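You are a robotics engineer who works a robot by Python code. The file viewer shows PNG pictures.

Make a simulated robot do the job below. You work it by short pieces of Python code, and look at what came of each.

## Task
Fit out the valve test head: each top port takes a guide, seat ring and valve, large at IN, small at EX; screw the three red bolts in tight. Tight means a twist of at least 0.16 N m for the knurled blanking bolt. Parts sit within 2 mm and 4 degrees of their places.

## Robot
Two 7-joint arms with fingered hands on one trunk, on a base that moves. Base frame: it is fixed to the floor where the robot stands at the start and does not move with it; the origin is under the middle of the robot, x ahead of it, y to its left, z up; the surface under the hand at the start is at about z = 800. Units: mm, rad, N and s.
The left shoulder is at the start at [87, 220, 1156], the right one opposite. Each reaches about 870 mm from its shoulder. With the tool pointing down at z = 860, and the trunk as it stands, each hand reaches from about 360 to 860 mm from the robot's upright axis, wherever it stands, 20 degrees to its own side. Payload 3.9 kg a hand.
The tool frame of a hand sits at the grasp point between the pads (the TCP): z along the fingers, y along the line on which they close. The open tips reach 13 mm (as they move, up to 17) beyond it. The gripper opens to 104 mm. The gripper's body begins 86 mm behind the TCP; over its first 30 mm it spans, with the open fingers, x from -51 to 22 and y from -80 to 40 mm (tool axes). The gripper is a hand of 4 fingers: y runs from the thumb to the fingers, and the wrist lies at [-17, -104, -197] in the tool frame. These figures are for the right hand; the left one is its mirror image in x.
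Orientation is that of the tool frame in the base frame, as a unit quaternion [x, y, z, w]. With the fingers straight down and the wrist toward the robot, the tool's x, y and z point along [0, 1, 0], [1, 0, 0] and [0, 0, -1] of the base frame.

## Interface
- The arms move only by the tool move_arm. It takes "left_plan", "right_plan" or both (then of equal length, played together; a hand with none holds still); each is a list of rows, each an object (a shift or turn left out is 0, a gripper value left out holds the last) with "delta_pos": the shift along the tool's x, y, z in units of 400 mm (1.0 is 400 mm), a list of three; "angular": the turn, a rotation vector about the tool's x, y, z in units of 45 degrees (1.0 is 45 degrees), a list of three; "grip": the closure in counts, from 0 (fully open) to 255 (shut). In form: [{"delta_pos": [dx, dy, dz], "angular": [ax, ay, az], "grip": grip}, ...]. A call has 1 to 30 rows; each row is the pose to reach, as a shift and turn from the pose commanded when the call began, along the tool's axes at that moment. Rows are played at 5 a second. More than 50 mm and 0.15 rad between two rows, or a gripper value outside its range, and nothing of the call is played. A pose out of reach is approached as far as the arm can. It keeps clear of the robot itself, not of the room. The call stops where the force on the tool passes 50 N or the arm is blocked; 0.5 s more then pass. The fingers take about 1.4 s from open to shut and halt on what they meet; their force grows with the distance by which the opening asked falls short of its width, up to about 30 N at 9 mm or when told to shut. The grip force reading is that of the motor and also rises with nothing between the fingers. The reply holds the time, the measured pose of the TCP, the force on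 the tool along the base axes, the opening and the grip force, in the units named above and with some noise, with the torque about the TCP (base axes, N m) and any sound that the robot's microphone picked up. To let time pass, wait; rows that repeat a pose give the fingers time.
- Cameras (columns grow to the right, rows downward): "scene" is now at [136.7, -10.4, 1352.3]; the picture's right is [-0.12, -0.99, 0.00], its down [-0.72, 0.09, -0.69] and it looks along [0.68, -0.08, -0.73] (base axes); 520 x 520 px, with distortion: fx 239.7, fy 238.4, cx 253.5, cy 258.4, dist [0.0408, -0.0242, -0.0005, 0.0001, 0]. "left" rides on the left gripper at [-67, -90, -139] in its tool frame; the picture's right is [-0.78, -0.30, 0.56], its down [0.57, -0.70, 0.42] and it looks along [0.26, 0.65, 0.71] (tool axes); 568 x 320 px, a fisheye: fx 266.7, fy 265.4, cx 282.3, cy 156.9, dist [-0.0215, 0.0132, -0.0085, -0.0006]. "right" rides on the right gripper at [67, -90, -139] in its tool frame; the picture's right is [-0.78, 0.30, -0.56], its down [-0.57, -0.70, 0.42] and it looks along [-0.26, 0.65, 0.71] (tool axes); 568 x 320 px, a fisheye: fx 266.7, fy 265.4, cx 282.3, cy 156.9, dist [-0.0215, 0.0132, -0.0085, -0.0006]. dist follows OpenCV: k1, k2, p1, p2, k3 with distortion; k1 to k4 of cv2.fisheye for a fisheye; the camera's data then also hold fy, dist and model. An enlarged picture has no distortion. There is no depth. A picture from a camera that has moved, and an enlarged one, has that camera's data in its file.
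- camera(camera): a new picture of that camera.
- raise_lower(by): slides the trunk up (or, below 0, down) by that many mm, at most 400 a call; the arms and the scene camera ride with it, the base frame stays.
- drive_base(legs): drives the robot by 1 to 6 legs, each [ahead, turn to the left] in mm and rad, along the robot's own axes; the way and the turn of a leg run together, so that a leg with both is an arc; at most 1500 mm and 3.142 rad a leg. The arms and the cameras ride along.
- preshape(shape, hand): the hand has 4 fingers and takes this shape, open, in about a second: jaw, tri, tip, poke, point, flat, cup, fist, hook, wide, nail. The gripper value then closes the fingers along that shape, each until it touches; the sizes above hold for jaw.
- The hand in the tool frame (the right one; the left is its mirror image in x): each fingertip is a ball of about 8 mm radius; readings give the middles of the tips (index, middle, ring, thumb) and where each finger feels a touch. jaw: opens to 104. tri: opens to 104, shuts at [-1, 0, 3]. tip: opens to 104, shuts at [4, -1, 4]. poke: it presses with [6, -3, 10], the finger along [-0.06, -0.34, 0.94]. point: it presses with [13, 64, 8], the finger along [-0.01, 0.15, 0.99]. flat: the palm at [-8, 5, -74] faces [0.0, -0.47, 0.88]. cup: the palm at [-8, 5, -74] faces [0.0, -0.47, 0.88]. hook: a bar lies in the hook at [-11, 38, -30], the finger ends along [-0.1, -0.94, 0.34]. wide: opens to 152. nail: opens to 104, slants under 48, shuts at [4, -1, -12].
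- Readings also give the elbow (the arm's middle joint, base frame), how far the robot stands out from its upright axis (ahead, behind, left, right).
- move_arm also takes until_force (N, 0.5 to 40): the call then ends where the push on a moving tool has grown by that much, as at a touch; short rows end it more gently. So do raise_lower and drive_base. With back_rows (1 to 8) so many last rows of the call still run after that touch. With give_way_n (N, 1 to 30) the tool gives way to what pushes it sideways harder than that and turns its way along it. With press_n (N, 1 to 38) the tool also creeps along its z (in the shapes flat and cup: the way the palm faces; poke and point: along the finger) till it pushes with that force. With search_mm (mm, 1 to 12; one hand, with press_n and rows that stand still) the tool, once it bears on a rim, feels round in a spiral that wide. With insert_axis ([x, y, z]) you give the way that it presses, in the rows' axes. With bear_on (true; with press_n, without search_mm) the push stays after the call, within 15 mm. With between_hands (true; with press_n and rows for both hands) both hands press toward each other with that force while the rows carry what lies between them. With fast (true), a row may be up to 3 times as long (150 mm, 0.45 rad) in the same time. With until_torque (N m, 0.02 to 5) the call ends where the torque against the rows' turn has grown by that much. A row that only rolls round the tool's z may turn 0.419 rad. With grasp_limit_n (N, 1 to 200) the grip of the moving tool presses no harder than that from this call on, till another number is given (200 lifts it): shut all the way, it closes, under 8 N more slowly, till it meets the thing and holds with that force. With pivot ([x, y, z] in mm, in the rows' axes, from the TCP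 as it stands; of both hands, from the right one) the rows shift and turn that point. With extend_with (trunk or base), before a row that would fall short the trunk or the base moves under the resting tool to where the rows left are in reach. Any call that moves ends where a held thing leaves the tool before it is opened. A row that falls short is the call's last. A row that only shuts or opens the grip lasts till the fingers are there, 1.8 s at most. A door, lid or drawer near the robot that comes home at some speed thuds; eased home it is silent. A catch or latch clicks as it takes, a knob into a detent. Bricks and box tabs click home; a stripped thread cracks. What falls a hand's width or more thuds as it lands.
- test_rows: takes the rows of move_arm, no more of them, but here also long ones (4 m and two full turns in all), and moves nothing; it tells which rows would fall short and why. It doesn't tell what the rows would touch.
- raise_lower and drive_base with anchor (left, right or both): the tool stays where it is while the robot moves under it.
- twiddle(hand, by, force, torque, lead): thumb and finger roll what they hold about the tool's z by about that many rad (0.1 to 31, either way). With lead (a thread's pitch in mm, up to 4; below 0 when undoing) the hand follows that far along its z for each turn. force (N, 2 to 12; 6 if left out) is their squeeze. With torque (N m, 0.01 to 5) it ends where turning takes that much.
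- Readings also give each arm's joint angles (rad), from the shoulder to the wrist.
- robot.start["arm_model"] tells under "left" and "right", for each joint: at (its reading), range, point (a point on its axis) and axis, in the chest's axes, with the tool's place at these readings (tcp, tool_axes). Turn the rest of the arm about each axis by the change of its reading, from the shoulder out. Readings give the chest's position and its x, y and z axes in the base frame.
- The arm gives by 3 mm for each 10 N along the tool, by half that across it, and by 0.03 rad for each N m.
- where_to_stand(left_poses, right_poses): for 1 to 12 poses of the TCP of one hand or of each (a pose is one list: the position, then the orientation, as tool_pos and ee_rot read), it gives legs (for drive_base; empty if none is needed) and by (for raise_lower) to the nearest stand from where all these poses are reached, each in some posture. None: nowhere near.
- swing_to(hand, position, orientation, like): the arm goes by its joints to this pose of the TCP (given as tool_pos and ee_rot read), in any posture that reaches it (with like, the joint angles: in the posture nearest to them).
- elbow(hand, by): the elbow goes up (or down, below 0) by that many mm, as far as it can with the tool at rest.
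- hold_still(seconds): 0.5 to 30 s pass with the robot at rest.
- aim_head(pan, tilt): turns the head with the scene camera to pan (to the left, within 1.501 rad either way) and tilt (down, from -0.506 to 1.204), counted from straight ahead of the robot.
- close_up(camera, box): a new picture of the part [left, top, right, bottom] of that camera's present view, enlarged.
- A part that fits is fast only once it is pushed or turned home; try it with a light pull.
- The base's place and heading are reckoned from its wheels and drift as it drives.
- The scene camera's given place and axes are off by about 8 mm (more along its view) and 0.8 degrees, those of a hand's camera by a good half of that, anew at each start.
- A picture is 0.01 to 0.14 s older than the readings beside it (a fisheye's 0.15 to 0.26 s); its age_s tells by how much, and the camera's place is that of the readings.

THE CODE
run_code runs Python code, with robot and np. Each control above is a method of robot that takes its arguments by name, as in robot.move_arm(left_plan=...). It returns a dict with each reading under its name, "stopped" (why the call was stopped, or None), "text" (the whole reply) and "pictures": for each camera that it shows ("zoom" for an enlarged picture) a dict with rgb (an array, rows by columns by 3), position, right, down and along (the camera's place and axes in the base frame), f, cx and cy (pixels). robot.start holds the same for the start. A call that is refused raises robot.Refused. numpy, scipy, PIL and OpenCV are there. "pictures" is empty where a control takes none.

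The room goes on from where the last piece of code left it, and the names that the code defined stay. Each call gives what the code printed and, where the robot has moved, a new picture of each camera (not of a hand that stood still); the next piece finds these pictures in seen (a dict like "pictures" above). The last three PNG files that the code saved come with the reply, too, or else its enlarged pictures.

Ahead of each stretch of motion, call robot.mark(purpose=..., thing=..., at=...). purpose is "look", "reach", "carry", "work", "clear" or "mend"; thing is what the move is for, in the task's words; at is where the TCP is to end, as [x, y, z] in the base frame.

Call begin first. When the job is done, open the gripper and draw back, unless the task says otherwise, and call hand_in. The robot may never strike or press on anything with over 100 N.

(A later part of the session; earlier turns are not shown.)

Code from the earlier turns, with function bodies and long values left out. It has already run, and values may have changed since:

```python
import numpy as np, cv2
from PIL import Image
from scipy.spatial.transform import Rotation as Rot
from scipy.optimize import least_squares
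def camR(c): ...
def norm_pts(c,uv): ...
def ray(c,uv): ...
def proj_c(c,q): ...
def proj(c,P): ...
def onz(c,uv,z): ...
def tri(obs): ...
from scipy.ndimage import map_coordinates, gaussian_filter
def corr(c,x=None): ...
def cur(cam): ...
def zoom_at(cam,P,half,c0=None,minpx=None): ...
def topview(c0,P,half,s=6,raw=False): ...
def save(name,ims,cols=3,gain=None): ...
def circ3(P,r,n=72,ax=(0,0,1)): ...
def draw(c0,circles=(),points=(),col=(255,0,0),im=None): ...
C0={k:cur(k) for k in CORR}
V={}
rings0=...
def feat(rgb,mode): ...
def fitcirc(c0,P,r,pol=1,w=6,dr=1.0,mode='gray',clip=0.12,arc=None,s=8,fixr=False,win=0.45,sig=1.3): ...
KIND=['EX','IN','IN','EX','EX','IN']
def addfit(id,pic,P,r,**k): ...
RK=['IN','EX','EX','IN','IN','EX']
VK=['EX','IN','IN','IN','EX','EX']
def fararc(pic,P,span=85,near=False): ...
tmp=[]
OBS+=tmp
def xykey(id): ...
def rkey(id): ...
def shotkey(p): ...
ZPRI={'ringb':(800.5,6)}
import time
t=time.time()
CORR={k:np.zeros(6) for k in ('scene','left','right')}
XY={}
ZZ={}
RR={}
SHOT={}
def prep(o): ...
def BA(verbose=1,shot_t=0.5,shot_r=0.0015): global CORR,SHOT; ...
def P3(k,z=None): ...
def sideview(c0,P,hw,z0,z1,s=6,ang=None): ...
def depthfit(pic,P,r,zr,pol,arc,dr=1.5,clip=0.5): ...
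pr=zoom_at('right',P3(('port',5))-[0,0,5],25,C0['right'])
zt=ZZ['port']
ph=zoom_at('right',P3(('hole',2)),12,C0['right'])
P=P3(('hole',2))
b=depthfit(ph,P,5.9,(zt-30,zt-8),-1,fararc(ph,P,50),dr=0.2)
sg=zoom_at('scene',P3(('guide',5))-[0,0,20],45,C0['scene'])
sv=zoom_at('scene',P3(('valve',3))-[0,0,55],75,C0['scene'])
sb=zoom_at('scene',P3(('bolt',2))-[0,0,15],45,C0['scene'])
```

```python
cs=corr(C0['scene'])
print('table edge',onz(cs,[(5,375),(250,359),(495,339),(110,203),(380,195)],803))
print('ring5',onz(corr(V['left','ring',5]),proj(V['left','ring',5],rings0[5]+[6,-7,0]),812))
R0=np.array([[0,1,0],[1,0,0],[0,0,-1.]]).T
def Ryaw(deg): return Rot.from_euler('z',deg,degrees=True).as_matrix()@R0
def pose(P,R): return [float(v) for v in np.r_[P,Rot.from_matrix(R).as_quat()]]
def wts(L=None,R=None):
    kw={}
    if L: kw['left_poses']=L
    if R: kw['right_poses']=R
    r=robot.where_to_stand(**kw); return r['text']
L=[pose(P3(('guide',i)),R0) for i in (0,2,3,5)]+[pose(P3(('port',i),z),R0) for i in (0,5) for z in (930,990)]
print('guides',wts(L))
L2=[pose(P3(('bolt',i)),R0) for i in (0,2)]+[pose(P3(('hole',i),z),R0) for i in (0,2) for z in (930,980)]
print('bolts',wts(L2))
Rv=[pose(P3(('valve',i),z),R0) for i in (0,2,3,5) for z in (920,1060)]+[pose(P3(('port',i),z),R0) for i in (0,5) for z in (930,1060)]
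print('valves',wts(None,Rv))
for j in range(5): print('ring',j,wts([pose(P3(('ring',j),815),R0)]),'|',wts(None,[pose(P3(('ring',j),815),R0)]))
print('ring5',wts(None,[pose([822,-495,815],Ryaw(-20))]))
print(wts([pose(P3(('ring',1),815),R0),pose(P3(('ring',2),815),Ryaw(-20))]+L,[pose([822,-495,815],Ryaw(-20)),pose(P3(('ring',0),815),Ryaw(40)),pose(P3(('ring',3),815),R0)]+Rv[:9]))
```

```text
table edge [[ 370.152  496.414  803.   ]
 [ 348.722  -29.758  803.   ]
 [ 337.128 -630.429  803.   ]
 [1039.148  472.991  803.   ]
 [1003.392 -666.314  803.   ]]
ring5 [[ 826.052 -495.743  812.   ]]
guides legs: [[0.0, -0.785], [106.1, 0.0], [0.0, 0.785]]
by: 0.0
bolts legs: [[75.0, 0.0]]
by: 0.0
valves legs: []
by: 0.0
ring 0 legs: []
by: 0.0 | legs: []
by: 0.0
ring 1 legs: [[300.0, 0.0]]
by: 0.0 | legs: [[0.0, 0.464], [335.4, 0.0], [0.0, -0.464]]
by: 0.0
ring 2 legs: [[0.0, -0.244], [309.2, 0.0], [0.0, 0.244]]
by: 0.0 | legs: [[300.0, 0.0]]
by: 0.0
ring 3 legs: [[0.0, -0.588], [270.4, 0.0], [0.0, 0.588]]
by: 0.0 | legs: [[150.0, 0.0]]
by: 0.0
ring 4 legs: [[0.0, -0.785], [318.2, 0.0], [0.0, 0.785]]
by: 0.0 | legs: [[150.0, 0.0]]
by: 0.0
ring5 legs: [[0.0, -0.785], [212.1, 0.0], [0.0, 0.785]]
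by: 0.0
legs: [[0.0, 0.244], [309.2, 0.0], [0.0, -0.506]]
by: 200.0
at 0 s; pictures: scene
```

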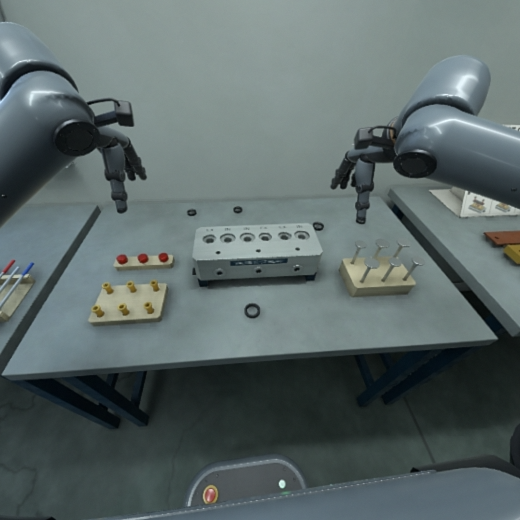

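```python
AM=robot.start['arm_model']
def fk(h,q,full=False):
    m=AM[h]; R=np.eye(3); t=np.zeros(3); pts=[]; axs=[]
    for i in range(7):
        p=np.array(m['point'][i]); a=np.array(m['axis'][i]); a=a/np.linalg.norm(a)
        pts.append(R@p+t); axs.append(R@a)
        Ri=Rot.from_rotvec(a*(q[i]-m['at'][i])).as_matrix()
        t=R@(p-Ri@p)+t; R=R@Ri
    P=R@np.array(m['tcp'])+t; Rt=R@np.array(m['tool_axes']).T
    return (P,Rt,np.array(pts),np.array(axs)) if full else (P,Rt)
def ik(h,P,R,q0=None,chest=(-0.5,0.6,1147.2),head=0.0,it=60):
    m=AM[h]; q=np.array(m['at'] if q0 is None else q0,float); rg=np.array(m['range']); lo=rg[:,0]+0.06; hi=rg[:,1]-0.06
    Rc=Rot.from_euler('z',head).as_matrix(); P=Rc.T@(np.array(P)-chest); R=Rc.T@R
    for k in range(it):
        p,r,pts,ax=fk(h,q,True)
        e=np.r_[(P-p)/300,Rot.from_matrix(R@r.T).as_rotvec()]
        if np.linalg.norm(e)<3e-4: break
        J=np.r_[np.cross(ax,p-pts).T/300,ax.T]
        for _ in range(2):
            dq=J.T@np.linalg.solve(J@J.T+1e-3*np.eye(6),e)
            blk=((q<=lo+1e-6)&(dq<0))|((q>=hi-1e-6)&(dq>0))
            if not blk.any(): break
            J=J.copy(); J[:,blk]=0
        n=np.abs(dq).max(); dq*=min(1,0.3/max(n,1e-9)); q=np.clip(q+dq,lo,hi)
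    return q,np.linalg.norm(e[:3])*300+np.linalg.norm(e[3:])*300
def yawrange(h,P,chest):
    ok=[]
    for y in range(-90,91,15):
        q,e=ik(h,P,Ryaw(y),chest=chest,it=35)
        if e<1 and q[3]>0.45: ok.append(y)
    return (ok[0],ok[-1]) if ok else None
XY['ring',5]=np.array([826,-496.])
T={'L':[('guide',0,853),('guide',5,853),('port',0,930),('port',5,930),('port',5,985),('bolt',0,830),('hole',2,930),('ring',1,815),('ring',2,815),('ring',0,815)],
   'R':[('valve',2,920),('valve',3,920),('valve',3,1050),('port',0,930),('port',0,1060),('port',5,930),('ring',0,815),('ring',2,815),('ring',3,815),('ring',5,815)]}
t=time.time()
for dx,dz in [(0,0),(120,0),(120,-100),(180,-60)]:
    ch=np.array([dx,0,1147+dz]); print('stand',dx,dz)
    for s,h in (('L','left'),('R','right')):
        print('  ',s,[(a[0]+str(b)+'@'+str(z),yawrange(h,P3((a,b),z),ch)) for a,b,z in T[s]])
print(time.time()-t)
```

```text
stand 0 0
   L [('g0@853', (-90, 90)), ('g5@853', (-90, 90)), ('p0@930', (-90, 90)), ('p5@930', (-75, 15)), ('p5@985', (-75, 30)), ('b0@830', (-75, 90)), ('h2@930', (-90, 60)), ('r1@815', None), ('r2@815', None), ('r0@815', (-90, 60))]
   R [('v2@920', (-90, 90)), ('v3@920', (-90, 90)), ('v3@1050', (-90, 90)), ('p0@930', (-75, 90)), ('p0@1060', (-75, 90)), ('p5@930', (-90, 90)), ('r0@815', (-60, 90)), ('r2@815', None), ('r3@815', (-45, 30)), ('r5@815', None)]
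stand 120 0
   L [('g0@853', (-90, 90)), ('g5@853', (-90, 45)), ('p0@930', (-90, 90)), ('p5@930', (-90, 60)), ('p5@985', (-90, 60)), ('b0@830', (-90, 90)), ('h2@930', (-90, 90)), ('r1@815', None), ('r2@815', None), ('r0@815', (-90, 45))]
   R [('v2@920', (-90, 90)), ('v3@920', (-45, 90)), ('v3@1050', (-90, 90)), ('p0@930', (-90, 90)), ('p0@1060', (-90, 90)), ('p5@930', (-90, 90)), ('r0@815', (-45, 90)), ('r2@815', None), ('r3@815', (-90, 90)), ('r5@815', (-75, 15))]
stand 120 -100
   L [('g0@853', (-90, 90)), ('g5@853', (-90, -90)), ('p0@930', (-90, 90)), ('p5@930', (-90, 60)), ('p5@985', (-90, 60)), ('b0@830', (-90, 90)), ('h2@930', (-90, 90)), ('r1@815', (-15, 15)), ('r2@815', None), ('r0@815', (-90, 90))]
   R [('v2@920', (-90, 90)), ('v3@920', (45, 90)), ('v3@1050', (-75, 90)), ('p0@930', (-90, 90)), ('p0@1060', (-90, 90)), ('p5@930', (-90, 90)), ('r0@815', (-90, 0)), ('r2@815', None), ('r3@815', (-90, 90)), ('r5@815', (-90, 30))]
stand 180 -60
   L [('g0@853', (-90, 60)), ('g5@853', None), ('p0@930', (-90, 90)), ('p5@930', (-90, 90)), ('p5@985', (-90, 75)), ('b0@830', (-90, 90)), ('h2@930', (-90, 90)), ('r1@815', (-60, 60)), ('r2@815', (-45, 15)), ('r0@815', (-90, 30))]
   R [('v2@920', (-90, 90)), ('v3@920', (60, 90)), ('v3@1050', (60, 90)), ('p0@930', (-90, 90)), ('p0@1060', (-90, 90)), ('p5@930', (-90, 90)), ('r0@815', (-15, -15)), ('r2@815', (-30, 45)), ('r3@815', (-90, 90)), ('r5@815', (-90, 45))]
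12.204339027404785
at 0 s; pictures: none, as the robot has not moved
```

```python
from scipy.spatial.transform import Slerp
ST=dict(robot.start)
def meas(h,st=None):
    st=st or ST
    return np.array(st[h+'_tool_pos'],float),Rot.from_quat(st[h+'_ee_rot']).as_matrix()
CMD={h:meas(h) for h in ('left','right')}
CMD={h:(CMD[h][0],R0.copy()) for h in CMD}
GRIP={'left':0,'right':0}
LOG=[]
def upd(r):
    for k,v in r.items():
        if k not in ('pictures',): ST[k]=v
    LOG.append({k:v for k,v in r.items() if k!='pictures'})
    return r
def path(h,wps,vmax=40,amax=14,wmax=0.13,blend=35,vend=None):
    """wps: list of (P,R or None,grip or None). Corners rounded; eased start and end. Returns list of (P,R,g)."""
    P0,Rc=CMD[h]; Ps=[np.array(P0,float)]; Rs=[Rc]; Gs=[GRIP[h]]
    for w in wps:
        Ps.append(np.array(w[0],float)); Rs.append(w[1] if len(w)>1 and w[1] is not None else Rs[-1]); Gs.append(w[2] if len(w)>2 and w[2] is not None else Gs[-1])
    Ps=np.array(Ps); L=np.linalg.norm(np.diff(Ps,axis=0),axis=1)
    ang=np.array([Rot.from_matrix(Rs[i+1]@Rs[i].T).magnitude() for i in range(len(L))])
    Le=np.maximum(np.maximum(L,ang*vmax/wmax),1e-3); S=np.r_[0,np.cumsum(Le)]
    sl=Slerp(S,Rot.from_matrix(np.array(Rs)))
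    def lin(s): return np.array([np.interp(s,S,Ps[:,k]) for k in range(3)])
    def at(s):
        for i in range(1,len(S)-1):
            b=min(blend,Le[i-1]*0.45,Le[i]*0.45)
            if abs(s-S[i])<b:
                u=(s-S[i]+b)/(2*b); return (1-u)**2*lin(S[i]-b)+2*u*(1-u)*Ps[i]+u*u*lin(S[i]+b)
        return lin(s)
    tot=S[-1]; n=1
    while True:
        k=np.arange(n); v=np.minimum(vmax,np.minimum(amax*(k+0.7),(vend or amax*0.4)+amax*0.8*(n-1-k)))
        if v.sum()>=tot: break
        n+=1
    ss=np.minimum(np.cumsum(v)*tot/v.sum(),tot)
    return [(at(s),sl(s).as_matrix(),float(np.interp(s,S,Gs))) for s in ss]
def rows(h,tr):
    P0,Rc=CMD[h]
    return [dict(delta_pos=[float(v) for v in Rc.T@(P-P0)/400],angular=[float(v) for v in Rot.from_matrix(Rc.T@R).as_rotvec()/(np.pi/4)],grip=int(round(np.clip(g,0,255)))) for P,R,g in tr]
def brief(h):
    P,R=meas(h); tilt=np.degrees(Rot.from_matrix(R@CMD[h][1].T).as_rotvec())
    print(f"[{h} t={ST['clock']}] pos",P,'err',P-CMD[h][0],'rot',tilt.round(2),'F',ST[h+'_ft_force'],'T',ST[h+'_wrist_torque'],'gap',ST[h+'_finger_gap'],'gf',ST[h+'_finger_force'],'stop:',ST.get('stopped'))
def play(left=None,right=None,quiet=False,test=False,**kw):
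    trs={h:list(t) for h,t in (('left',left),('right',right)) if t}
    n=max(len(t) for t in trs.values())
    for t in trs.values(): t+=[t[-1]]*(n-len(t))
    if test: return robot.test_rows(**{h+'_plan':rows(h,t[:30]) for h,t in trs.items()})['text']
    for a in range(0,n,30):
        part={h:t[a:a+30] for h,t in trs.items()}
        r=upd(robot.move_arm(**{h+'_plan':rows(h,t) for h,t in part.items()},**kw))
        for h,t in part.items():
            GRIP[h]=t[-1][2]
            CMD[h]=(t[-1][0].copy(),t[-1][1].copy())
            if r['stopped'] or 'press_n' in kw or 'give_way_n' in kw: CMD[h]=(meas(h)[0],CMD[h][1] if not r['stopped'] else meas(h)[1])
        if r['stopped']: break
    if not quiet:
        for h in trs: brief(h)
    return r
def go(h,*wps,vmax=40,amax=14,blend=35,hold=0,**kw):
    tr=path(h,wps,vmax=vmax,amax=amax,blend=blend); tr+=[tr[-1]]*hold
    return play(**{h:tr},**kw)
def mark(p,thing,at): robot.mark(purpose=p,thing=thing,at=[round(float(v),1) for v in at])
G=P3(('guide',2))
mark('reach','valve guide',G)
r=upd(robot.preshape(shape='tip',hand='left')); print(r['text'])
```

```text
clock: 0.9
left_tool_pos: [579.1, 183.1, 1111.1]
left_ee_rot: [0.708, 0.707, 0.0, -0.001]
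left_ft_force: [-0.8, 0.1, -0.1]
left_wrist_torque: [0.03, -0.02, -0.01]
left_finger_gap: 98.1
left_finger_force: 0.1
left_shape: tip
left_fingertips: [[-12.1, 57.4, 2.9], [10.7, -2.9, -40.9], [30.0, -7.8, -48.0], [-0.2, -60.1, 1.4]]
left_joint angles: [0.963, 0.991, -0.447, 2.08, 0.997, -1.78, 0.937]
left_elbow: [291.1, 421.4, 1101.1]
right_tool_pos: [551.2, -256.2, 1087.1]
right_ee_rot: [0.708, 0.707, 0.0, 0.0]
right_ft_force: [-0.3, -0.3, 0.1]
right_wrist_torque: [0.03, 0.0, -0.01]
right_finger_gap: 103.7
right_finger_force: 0.1
right_shape: jaw
right_fingertips: [[11.3, 59.5, 3.6], [-10.7, 60.1, 3.2], [-35.4, 59.4, -0.3], [-0.1, -59.9, 1.4]]
right_joint angles: [0.974, 1.593, -0.656, 2.236, 1.321, -1.307, 0.97]
right_elbow: [183.9, -493.6, 1202.2]
trunk travel left (down, up): [-600.0, 340.0]
robot x, y, heading: [3.4, 0.7, 0.001]
stands out: [646.0, 235.0, 497.0, 561.0]
chest position: [-0.5, 0.6, 1147.2]
chest axes: [[1.0, 0.0, -0.0001], [0.0, 1.0, 0.0], [0.0001, 0.0, 1.0]]
head pan, tilt: [-0.119, 0.815]
at 1 s; pictures: scene, left
```

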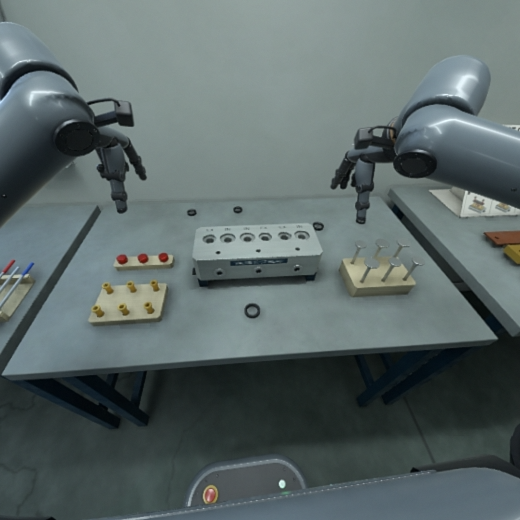

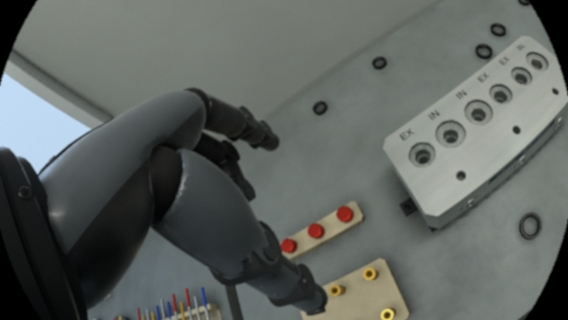

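```python
G=P3(('guide',2))
go('left',(G+[0,4,55],R0,150),hold=2)
print(ST['left_fingertips'])
def shots(cam,items):
    c0=cur(cam); return c0,[zoom_at(cam,P,h,c0) for P,h in items]
c0,zs=shots('left',[(G,40),(meas('left')[0],45)])
save('a.png',[draw(zs[0],[(P3(('guide',i)),9.26) for i in range(6)]),zs[1]['rgb']],2)
```

```text
[left t=3.6] pos [556.2 209.8 906.8] err [-0.49  -0.821 -1.384] rot [ 0.08  0.08 -0.08] F [-0.1, -0.1, -0.3] T [0.0, 0.0, 0.02] gap 41.4 gf 0.1 stop: None
[[-9.0, 28.1, 4.3], [11.2, -3.9, -46.1], [29.8, -7.2, -54.0], [-0.2, -29.9, 3.7]]
at 4 s; pictures: scene, left, a.png
```

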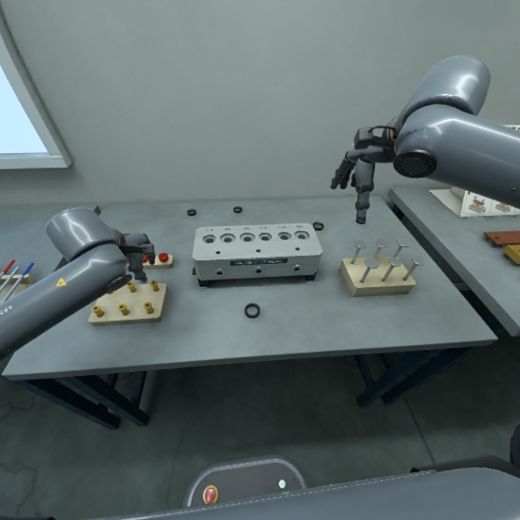

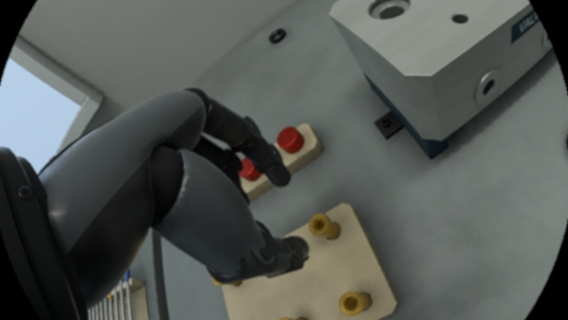

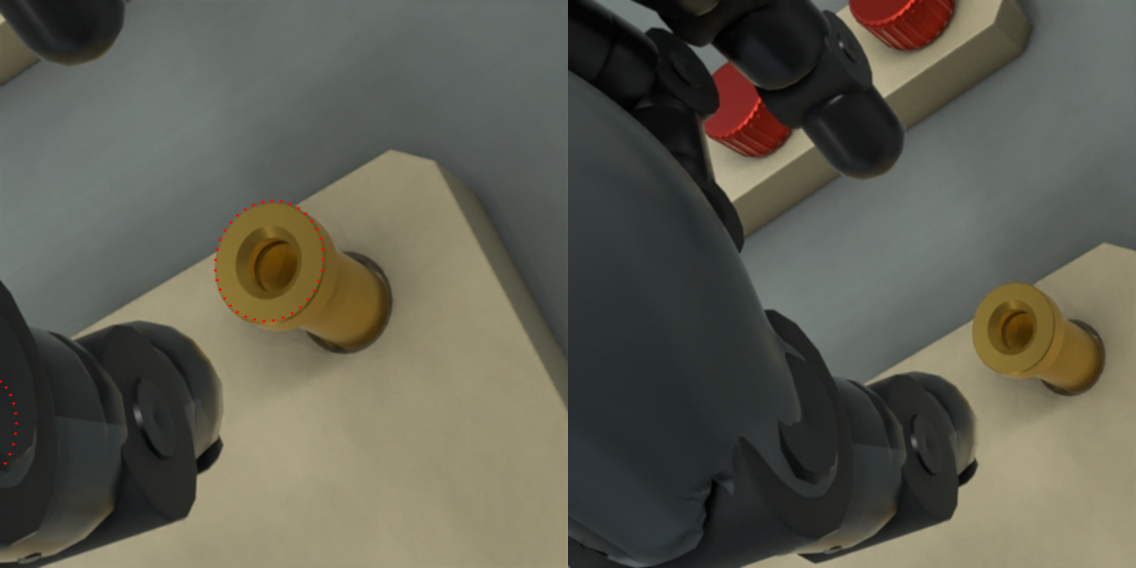

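```python
def visible(c0,P,m=12):
    uv=proj(corr(c0),P)[0]; H,W=c0['rgb'].shape[:2]
    return m<uv[0]<W-m and m<uv[1]<H-m
def observe(cam,ids,c0=None,show='a.png',add=True,w=2.0):
    c0=c0 or cur(cam); out=[]; ims=[]
    for id in ids:
        P=P3(xykey(id),ZZ[id[0]]); r=RR[rkey(id)]
        if not visible(c0,P,5): print('not visible',id); continue
        pic=zoom_at(cam,P,r+10,c0); t=id[0]
        kw={'port':dict(pol=1,clip=0.06,dr=0.4),'hole':dict(pol=1,clip=0.6,dr=0.3),'guide':dict(pol=0,clip=0.15,dr=0.3),'bolt':dict(pol=0,clip=0.15,dr=0.4),'valve':dict(pol=0,clip=0.15,dr=0.4),
            'ring':dict(pol=1,clip=0.5,dr=0.4,arc=fararc(pic,P)),'ringb':dict(pol=1,clip=0.5,dr=0.4,arc=fararc(pic,P,near=True))}[t]
        f=fitcirc(pic,P,r,w=w,**kw); f['id']=id; f['cpos']=corr(pic)['position']; out.append(f)
        v=f['vis'].copy(); cv2.putText(v,f"{cam[0]} {id[0]}{id[1]}",(3,14),0,0.5,(255,255,0),1); ims.append(v)
        print(cam,id,'d',(f['P']-P)[:2].round(2),'dr',round(f['r']-r,2),'n',f['n'])
    if show and ims: save(show,ims,6,gain=0.8)
    if add: OBS.extend([f for f in out if f['n']>=40])
    return out
observe('left',[('guide',2),('guide',5),('bolt',2),('hole',0),('ring',2)],c0)
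def tips(h):
    P,R=meas(h); return P+np.array(ST[h+'_fingertips'])@R.T
def drawball(im,pic,C,r,col=(0,255,255)):
    c=corr(pic); d=C-c['position']; L=np.linalg.norm(d)
    for p in proj(c,circ3(C-d*(r/L)**2,r*np.sqrt(1-(r/L)**2),36,d/L)): cv2.circle(im,(int(round(p[0]*16)),int(round(p[1]*16))),14,col,-1,cv2.LINE_AA,4)
    return im
BA(1)
tp=tips('left'); za=zoom_at('left',tp[0],20,c0); zb=zoom_at('left',tp[3],20,c0)
save('b.png',[drawball(za['rgb'].copy(),za,tp[0],8),drawball(zb['rgb'].copy(),zb,tp[3],8)],2,gain=0.6)
print(P3(('guide',2)))
```

```text
left ('guide', 2) d [-0.57  0.14] dr 0.13 n 57
left ('guide', 5) d [-0.44 -0.04] dr 0.22 n 58
left ('bolt', 2) d [-0.23  0.19] dr 0.1 n 58
left ('hole', 0) d [-0.44  0.56] dr -0.01 n 72
not visible ('ring', 2)
cost 86.4 nobs 75
scene [ 1.021  0.17  -0.982] [-3.613  0.649 -9.898] sd [0.101 0.16  0.163] [2.239 1.899 3.128]
left [-0.099  0.389  0.002] [1.096 0.408 5.021] sd [0.13  0.122 0.151] [1.936 1.941 2.87 ]
right [ 0.006 -0.199  0.048] [ 1.299  0.048 -1.003] sd [0.134 0.128 0.152] [1.978 1.928 2.846]
{'bolt': (838.96, 2.71), 'guide': (852.77, 2.66), 'hole': (921.29, 2.54), 'port': (922.18, 2.55), 'ring': (811.71, 2.71), 'ringb': (803.2, 2.72), 'valve': (923.03, 2.59)}
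{('bolt', ''): 13.15, ('guide', ''): 9.34, ('hole', ''): 5.89, ('port', 'EX'): 18.98, ('port', 'IN'): 21.9, ('ring', 'EX'): 17.69, ('ring', 'IN'): 20.87, ('ringb', 'EX'): 17.74, ('ringb', 'IN'): 20.92, ('valve', 'EX'): 14.65, ('valve', 'IN'): 17.71}
  bad left ('port', 0) [ 0.167 -0.05   0.086] 0.59
  bad left ('port', 1) [ 0.068 -0.063  0.053] 0.57
  bad left ('port', 2) [ 0.094 -0.147  0.117] 0.7
  bad left ('port', 3) [ 0.104 -0.156  0.15 ] 0.78
  bad scene ('ring', 0) [ 0.476 -0.32   0.322] -0.13
  bad scene ('ring', 4) [ 0.254 -0.128  0.39 ] 0.08
  bad left ('ringb', 0) [ 0.001  0.449 -0.166] 0.06
[556.53  207.059 852.766]
at 4 s; pictures: a.png, b.png
```

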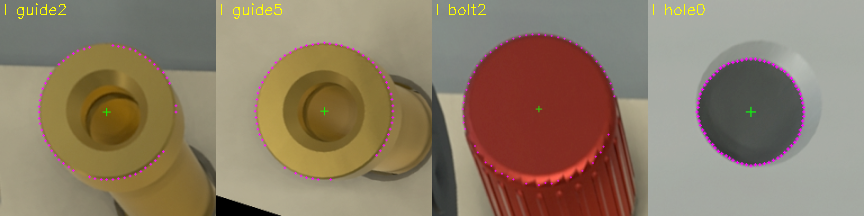

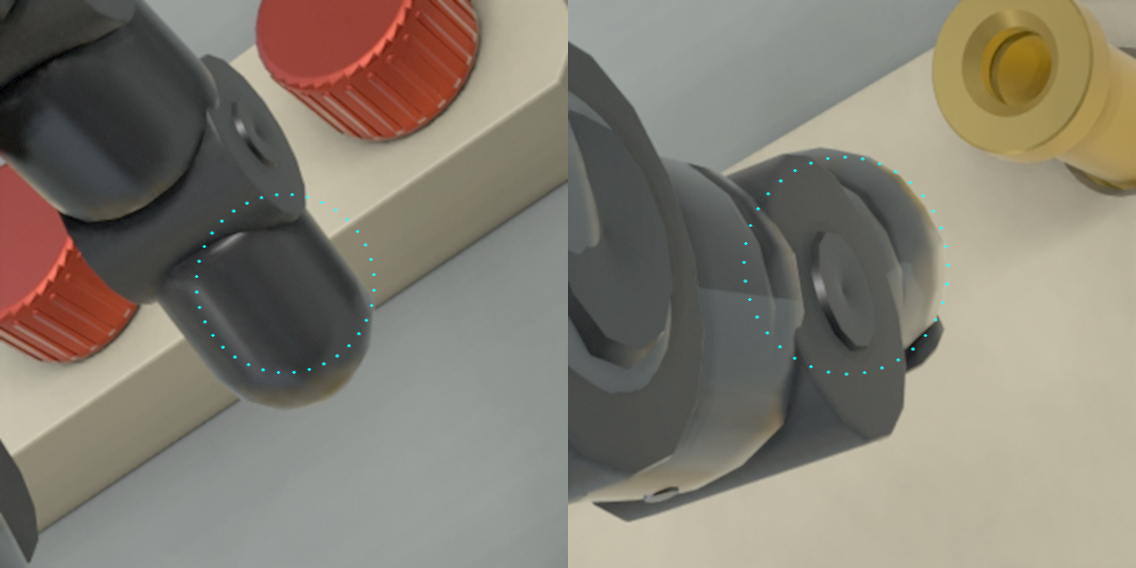

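```python
PIN={'left':np.array([-4.2,-0.9,4.0]),'right':np.array([4.2,-0.9,4.0])}
def tcp_for(h,Pt,R,off=None): return np.array(Pt,float)-R@(PIN[h] if off is None else off)
G=P3(('guide',2))
err=meas('left')[0]-CMD['left'][0]
tgt=tcp_for('left',G-[0,0,3.5],R0)
go('left',(tgt-err*0.7,R0,172),vmax=20,amax=10,hold=2)
print(tgt,ST['left_fingertips'])
c0=cur('left'); tp=tips('left')
za=zoom_at('left',G,35,c0); zs=zoom_at('scene',G,50)
im=draw(za,[(G,9.3)]); drawball(im,za,tp[0],8); drawball(im,za,tp[3],8)
im2=draw(zs,[(G,9.3)]); drawball(im2,zs,tp[0],8); drawball(im2,zs,tp[3],8)
save('a.png',[im,im2],2,gain=0.7)
```

```text
[left t=5.2] pos [557.2 210.9 855.1] err [-0.573 -0.934  0.865] rot [ 0.08  0.08 -0.08] F [-0.5, 0.3, 0.1] T [-0.01, 0.0, -0.02] gap 34.3 gf 0.0 stop: None
[557.43  211.259 853.266] [[-8.9, 23.9, 3.6], [10.6, -2.7, -46.2], [29.8, -7.2, -54.0], [0.6, -24.6, 1.5]]
at 5 s; pictures: scene, left, a.png
```

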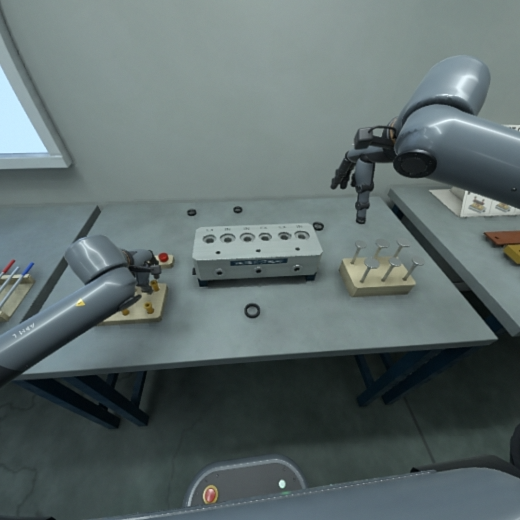

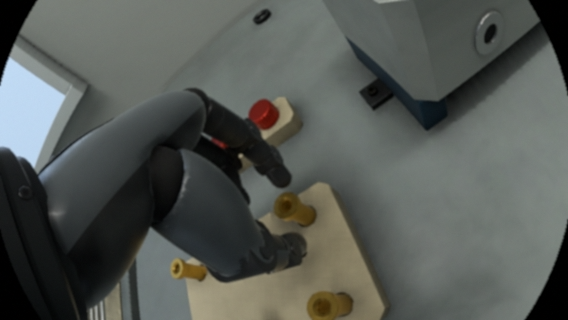

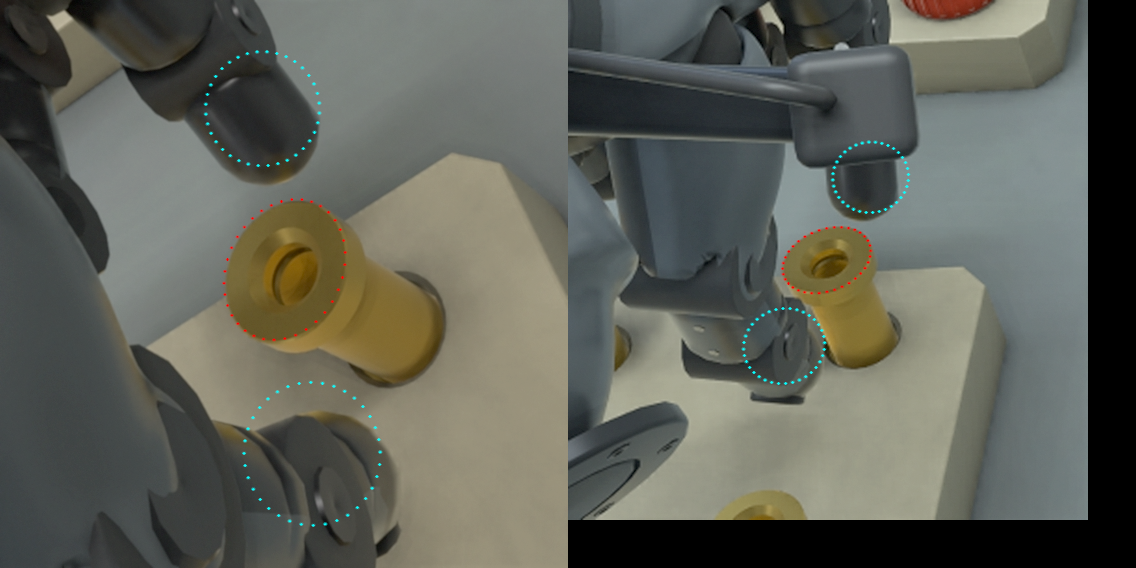

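```python
P=CMD['left'][0]+(tgt-meas('left')[0])
r=play(left=[(P,R0,185),(P,R0,255)],grasp_limit_n=12)
print(r['text'])
c0=cur('left'); tp=tips('left')
za=zoom_at('left',G,35,c0); zs=zoom_at('scene',G,50)
im=draw(za,[(G,9.3)]); drawball(im,za,tp[0],8); drawball(im,za,tp[3],8)
im2=draw(zs,[(G,9.3)]); drawball(im2,zs,tp[0],8); drawball(im2,zs,tp[3],8)
save('a.png',[im,im2],2,gain=0.7)
```

```text
[left t=7.0] pos [556.2 211.7 853.3] err [-1.803 -0.494  0.899] rot [ 0.08  0.08 -0.08] F [0.8, 0.9, 1.3] T [-0.01, 0.02, 0.04] gap 14.1 gf 12.0 stop: None
clock: 7.0
left_tool_pos: [556.2, 211.7, 853.3]
left_ee_rot: [0.708, 0.707, 0.0, -0.001]
left_ft_force: [0.8, 0.9, 1.3]
left_wrist_torque: [-0.01, 0.02, 0.04]
left_finger_gap: 14.1
left_finger_force: 12.0
left_shape: tip
left_fingertips: [[-7.2, 12.9, 3.4], [10.9, -3.7, -50.8], [30.3, -6.5, -59.7], [1.1, -14.7, 1.2]]
left_touch: [[-5.5, 8.2, 4.3], -, -, [-0.8, -10.6, 3.6]]
left_joint angles: [0.382, 1.014, -0.644, 2.135, 0.508, -1.276, 0.981]
left_elbow: [187.7, 450.3, 1003.4]
right_tool_pos: [551.4, -256.3, 1087.0]
right_ee_rot: [0.708, 0.707, 0.0, 0.0]
right_ft_force: [-0.6, 1.0, -0.8]
right_wrist_torque: [0.0, -0.02, 0.04]
right_finger_gap: 103.7
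right_finger_force: 0.0
right_shape: jaw
right_fingertips: [[11.3, 59.5, 3.6], [-10.7, 60.1, 3.2], [-35.4, 59.4, -0.3], [-0.1, -59.9, 1.4]]
right_joint angles: [0.974, 1.593, -0.658, 2.236, 1.321, -1.307, 0.97]
right_elbow: [183.9, -493.6, 1202.2]
left joints allow a turn about the tool's z of: [3.84, -1.047]
trunk travel left (down, up): [-600.0, 340.0]
robot x, y, heading: [3.4, 0.7, 0.001]
stands out: [627.0, 235.0, 528.0, 561.0]
chest position: [-0.6, 0.5, 1147.1]
chest axes: [[1.0, 0.0, -0.0001], [0.0, 1.0, 0.0001], [0.0001, -0.0001, 1.0]]
head pan, tilt: [-0.119, 0.815]
at 7 s; pictures: scene, left, a.png
```

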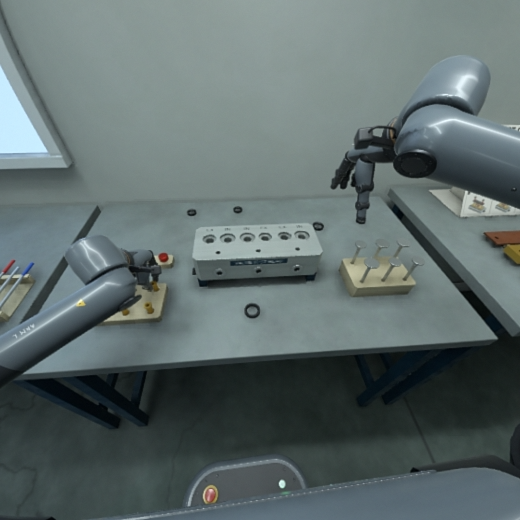

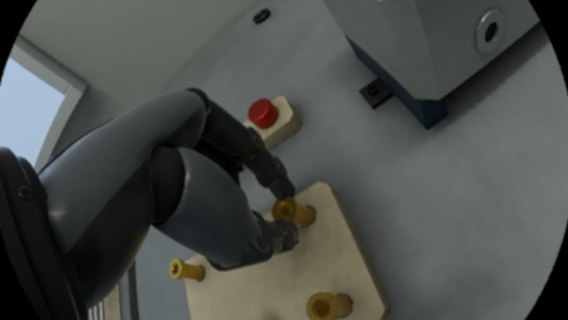

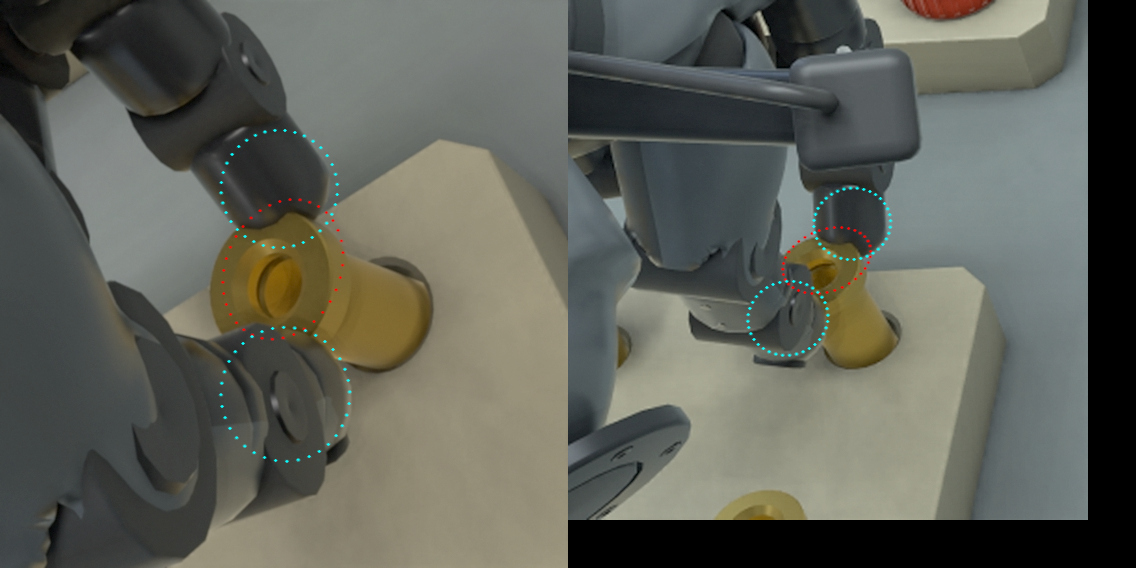

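```python
Pp=P3(('port',0)); Pn=CMD['left'][0]
hov=tcp_for('left',Pp+[0,0,62],R0)
mark('carry','valve guide',tcp_for('left',Pp+[0,0,8],R0))
tr=path('left',[(Pn+[0,0,110],),(np.r_[(Pn[:2]*0.45+hov[:2]*0.55),hov[2]+12],),(hov,)],vmax=35,amax=9,blend=45)
r=play(left=tr+[tr[-1]])
print(ST['left_fingertips'],ST['left_touch'])
Pt=meas('left')[0]+R0@PIN['left']
c0=cur('left'); za=zoom_at('left',Pt-[0,0,25],45,c0); zs=zoom_at('scene',Pt-[0,0,30],55); zr=zoom_at('right',Pt-[0,0,30],55)
save('a.png',[za['rgb'],zs['rgb'],zr['rgb']],3,gain=0.8)
```

```text
[left t=8.1] pos [557.  211.6 875.4] err [0. 0. 0.] rot [0. 0. 0.] F [-0.4, -0.1, 0.2] T [0.01, 0.0, 0.0] gap 0.0 gf 1.1 stop: stopped in row 4 (left hand): the held thing left the tool; the commanded pose is now the measured one
[[-7.3, 6.3, 4.5], [11.7, -4.4, -46.2], [30.7, -7.0, -54.6], [0.6, -9.1, 3.3]] [[-5.5, 8.2, 4.3], None, None, [-0.8, -10.6, 3.6]]
at 8 s; pictures: scene, left, a.png
```

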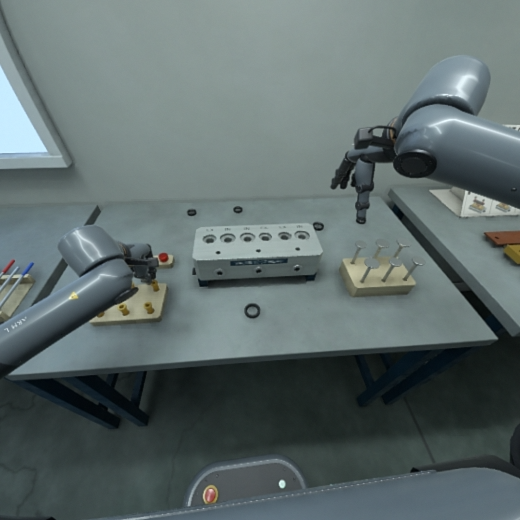

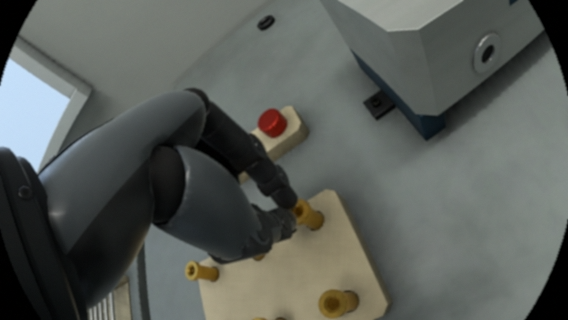

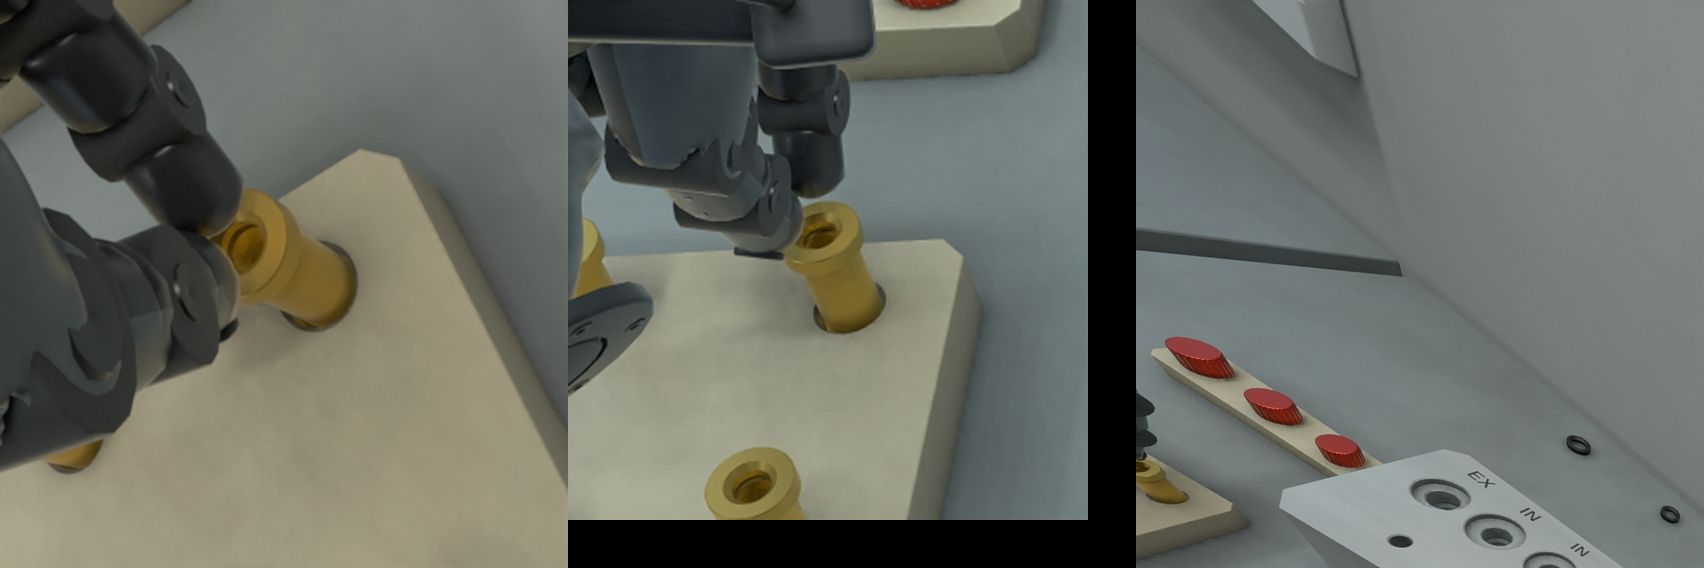

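```python
import os,glob,json
fs=sorted(glob.glob('*.png'),key=os.path.getmtime); print(fs[-16:])
for f in fs[-12:-4]:
    im=Image.open(f); print(f,im.size,{k:str(v)[:330] for k,v in im.info.items()})
```

```text
['b.png', 'a.png']
at 8 s; pictures: none, as the robot has not moved
```

```python
OBS=[o for o in OBS if not (o['pic']['cam']=='left' and o['id'][0]=='port')]
ZPRI={'ringb':(800.5,2),'guide':(849.6,0.7)}
BA(1)
c0=cur('left')
observe('left',[('guide',0),('guide',5),('bolt',2)],c0,show=None)
f=observe('left',[('guide',2)],c0,add=False,w=4,show=None)+observe('scene',[('guide',2)],add=False,w=4,show=None)
save('a.png',[x['vis'] for x in f]); print([x['P'] for x in f],P3(('guide',2)))
```

```text
cost 36.7 nobs 71
scene [ 0.995  0.2   -0.998] [-3.87   1.208 -8.877] sd [0.101 0.16  0.163] [2.263 1.712 2.712]
left [-0.037  0.403 -0.044] [1.745 1.295 7.636] sd [0.13  0.123 0.152] [1.846 1.95  1.859]
right [-0.028 -0.214  0.034] [1.324 0.125 1.085] sd [0.135 0.129 0.152] [1.898 1.939 1.989]
{'bolt': (836.24, 0.78), 'guide': (849.84, 0.66), 'hole': (918.46, 0.74), 'port': (919.62, 0.76), 'ring': (808.41, 0.79), 'ringb': (799.89, 0.8), 'valve': (920.54, 0.96)}
{('bolt', ''): 13.16, ('guide', ''): 9.35, ('hole', ''): 5.91, ('port', 'EX'): 19.19, ('port', 'IN'): 22.18, ('ring', 'EX'): 17.75, ('ring', 'IN'): 20.94, ('ringb', 'EX'): 17.8, ('ringb', 'IN'): 20.99, ('valve', 'EX'): 14.69, ('valve', 'IN'): 17.77}
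  bad scene ('ring', 0) [ 0.367 -0.173  0.242] -0.13
left ('guide', 0) d [-0.76 -1.96] dr -0.11 n 40
left ('guide', 5) d [1.6  2.45] dr 0.17 n 72
left ('bolt', 2) d [1.2  2.29] dr 0.62 n 22
left ('guide', 2) d [-0.27  0.7 ] dr -0.14 n 44
scene ('guide', 2) d [ 0.7  -0.04] dr 0.07 n 43
[array([557.509, 208.236, 849.838]), array([558.478, 207.494, 849.838])] [557.779 207.536 849.838]
at 8 s; pictures: a.png
```

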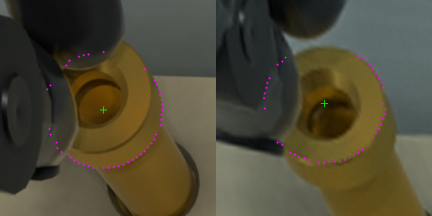

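```python
k=shotkey(c0); OBS=[o for o in OBS if shotkey(o['pic'])!=k]
print(c0['age_s'])
mark('mend','valve guide',P3(('guide',2)))
CMD['left']=(CMD['left'][0],CMD['left'][1])
play(left=[(CMD['left'][0],R0,165)]*2)
upd(robot.hold_still(seconds=0.5)); brief('left')
c0=cur('left'); print(c0['age_s'],ST['left_fingertips'])
observe('left',[('guide',0),('guide',5),('bolt',2)],c0,show=None,add=False)
f=observe('left',[('guide',2)],c0,add=False,w=4,show=None)+observe('scene',[('guide',2)],add=False,w=4,show=None)
save('a.png',[x['vis'] for x in f]); print([x['P'] for x in f],P3(('guide',2)))
```

```text
0.173
[left t=9.0] pos [556.6 211.4 875.3] err [-0.4 -0.2 -0.1] rot [ 0.08  0.08 -0.08] F [0.1, -0.1, -0.9] T [-0.03, -0.02, 0.0] gap 34.9 gf 0.0 stop: None
[left t=9.6] pos [556.7 211.3 875.4] err [-0.3 -0.3  0. ] rot [ 0.08  0.08 -0.08] F [0.0, 0.1, -0.3] T [0.0, 0.02, 0.03] gap 36.4 gf 0.0 stop: None
0.185 [[-9.2, 24.7, 3.8], [11.7, -4.4, -46.2], [30.7, -7.0, -54.6], [0.4, -26.3, 3.2]]
left ('guide', 0) d [-0.28  1.14] dr -0.14 n 70
left ('guide', 5) d [-0.24  1.07] dr 0.12 n 72
left ('bolt', 2) d [0.23 1.22] dr -0.68 n 53
left ('guide', 2) d [0.06 0.81] dr 0.2 n 50
scene ('guide', 2) d [ 0.15 -0.32] dr 0.18 n 55
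[array([557.838, 208.348, 849.838]), array([557.926, 207.216, 849.838])] [557.779 207.536 849.838]
at 10 s; pictures: scene, left, a.png
```

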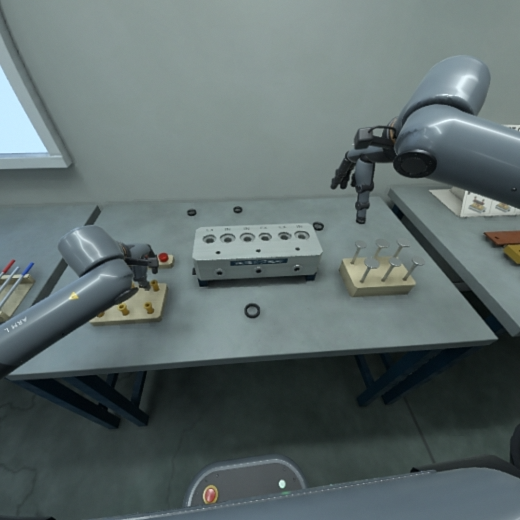

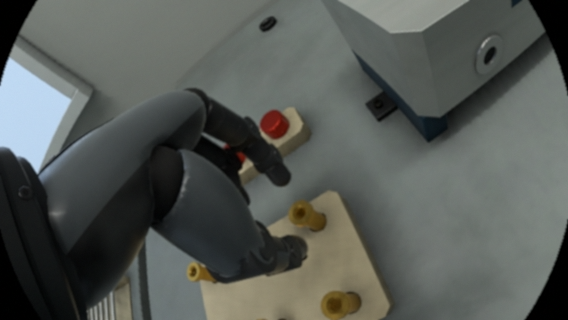

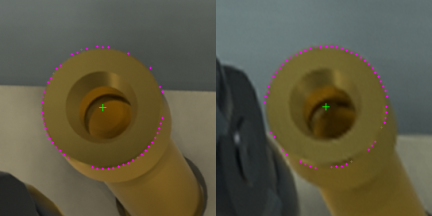

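```python
PIN={'left':np.array([-3.2,-0.9,2.5]),'right':np.array([3.2,-0.9,2.5])}
G=np.array([557.8,208.0,ZZ['guide']])
tgt=tcp_for('left',G-[0,0,4.5],R0)
mark('reach','valve guide',tgt)
P=tgt-np.array([-0.6,-0.6,0.8])
tr=path('left',[(P,R0,175)],vmax=15,amax=9)
r=play(left=tr+[(P,R0,185),(P,R0,255),(P,R0,255)],grasp_limit_n=12)
print(tgt,ST['left_fingertips'],ST['left_touch'])
c0=cur('left'); tp=tips('left')
za=zoom_at('left',G,35,c0); zs=zoom_at('scene',G,50); KEEP={'g2':(za,zs,dict(ST))}
im=draw(za,[(G,9.3)]); drawball(im,za,tp[0],8); drawball(im,za,tp[3],8)
im2=draw(zs,[(G,9.3)]); drawball(im2,zs,tp[0],8); drawball(im2,zs,tp[3],8)
save('a.png',[im,im2],2,gain=0.7)
```

```text
[left t=12.6] pos [559.7 211.6 846.3] err [ 0.4   -0.2   -0.738] rot [ 0.08  0.08 -0.08] F [1.9, -0.4, -1.9] T [-0.03, -0.08, 0.01] gap 12.7 gf 11.9 stop: None
[558.7   211.2   847.838] [[-8.9, 10.5, 4.5], [11.0, -3.5, -48.8], [30.1, -7.0, -56.6], [0.9, -12.4, 2.4]] [[-5.8, 7.5, 2.2], None, None, [-0.4, -7.7, -2.6]]
at 13 s; pictures: scene, left, a.png
```

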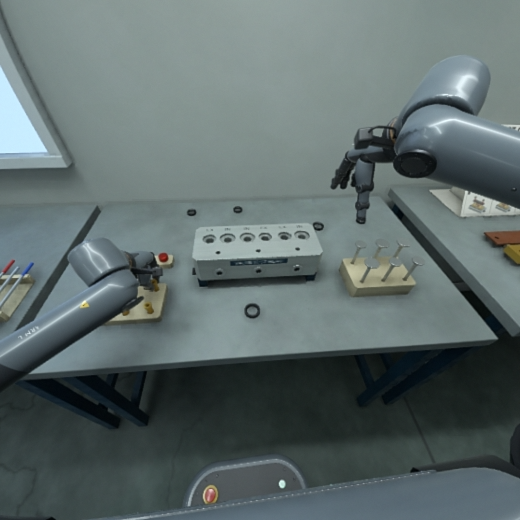

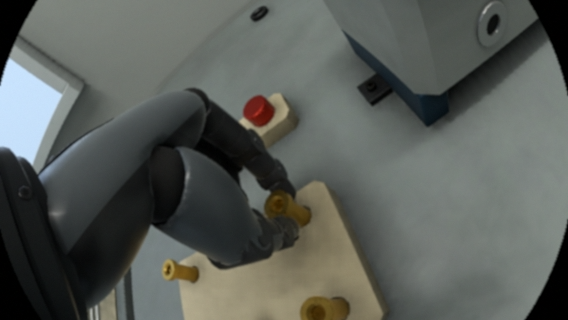

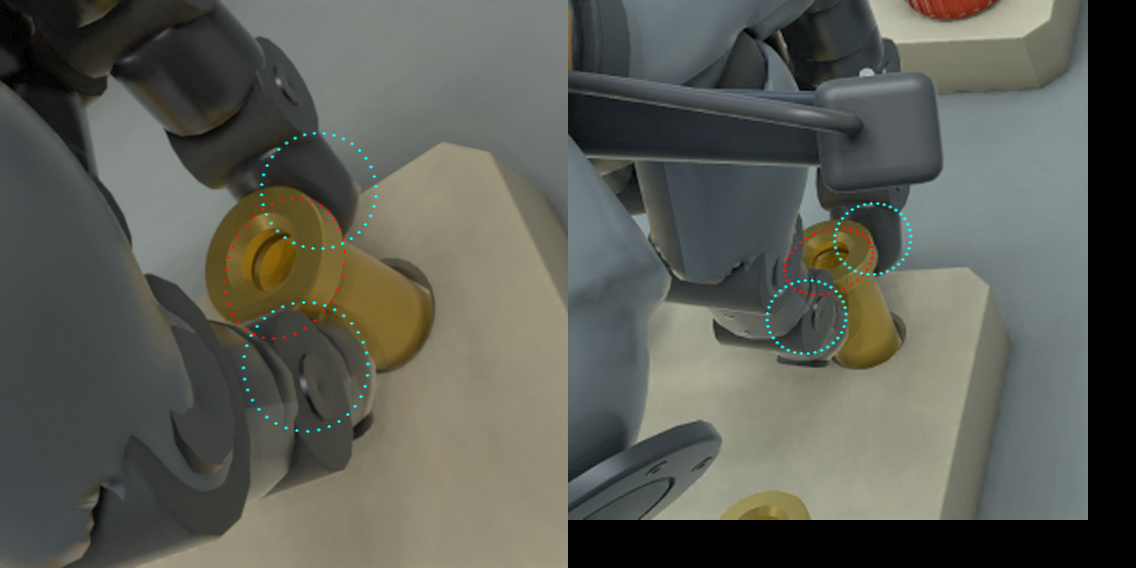

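```python
Pp=P3(('port',0)); Pn=CMD['left'][0]
hov=tcp_for('left',Pp+[0,0,58],R0)
mark('carry','valve guide',tcp_for('left',Pp+[0,0,8],R0))
tr=path('left',[(Pn+[0,0,110],),(np.r_[(Pn[:2]*0.45+hov[:2]*0.55),hov[2]+12],),(hov,)],vmax=35,amax=8,blend=45)
r=play(left=tr+[tr[-1]]*3)
print(ST['left_fingertips'],ST['left_touch'])
Pt=meas('left')[0]+R0@PIN['left']
c0=cur('left'); za=zoom_at('left',Pt-[0,0,25],45,c0); zs=zoom_at('scene',Pt-[0,0,30],55); zr=zoom_at('right',Pt-[0,0,30],55)
save('a.png',[za['rgb'],zs['rgb'],zr['rgb']],3,gain=0.8)
```

```text
[left t=16.1] pos [641.5  56.4 977.1] err [-2.036 -1.044 -3.018] rot [ 0.08  0.08 -0.08] F [0.8, -0.2, -0.3] T [-0.01, -0.03, -0.01] gap 11.4 gf 12.5 stop: None
[[-8.6, 9.8, 4.1], [11.1, -1.9, -58.2], [30.5, -4.2, -65.0], [-0.5, -12.3, 2.4]] [[-5.8, 7.3, 1.7], None, None, [-2.2, -8.4, -0.5]]
at 16 s; pictures: scene, left, a.png
```

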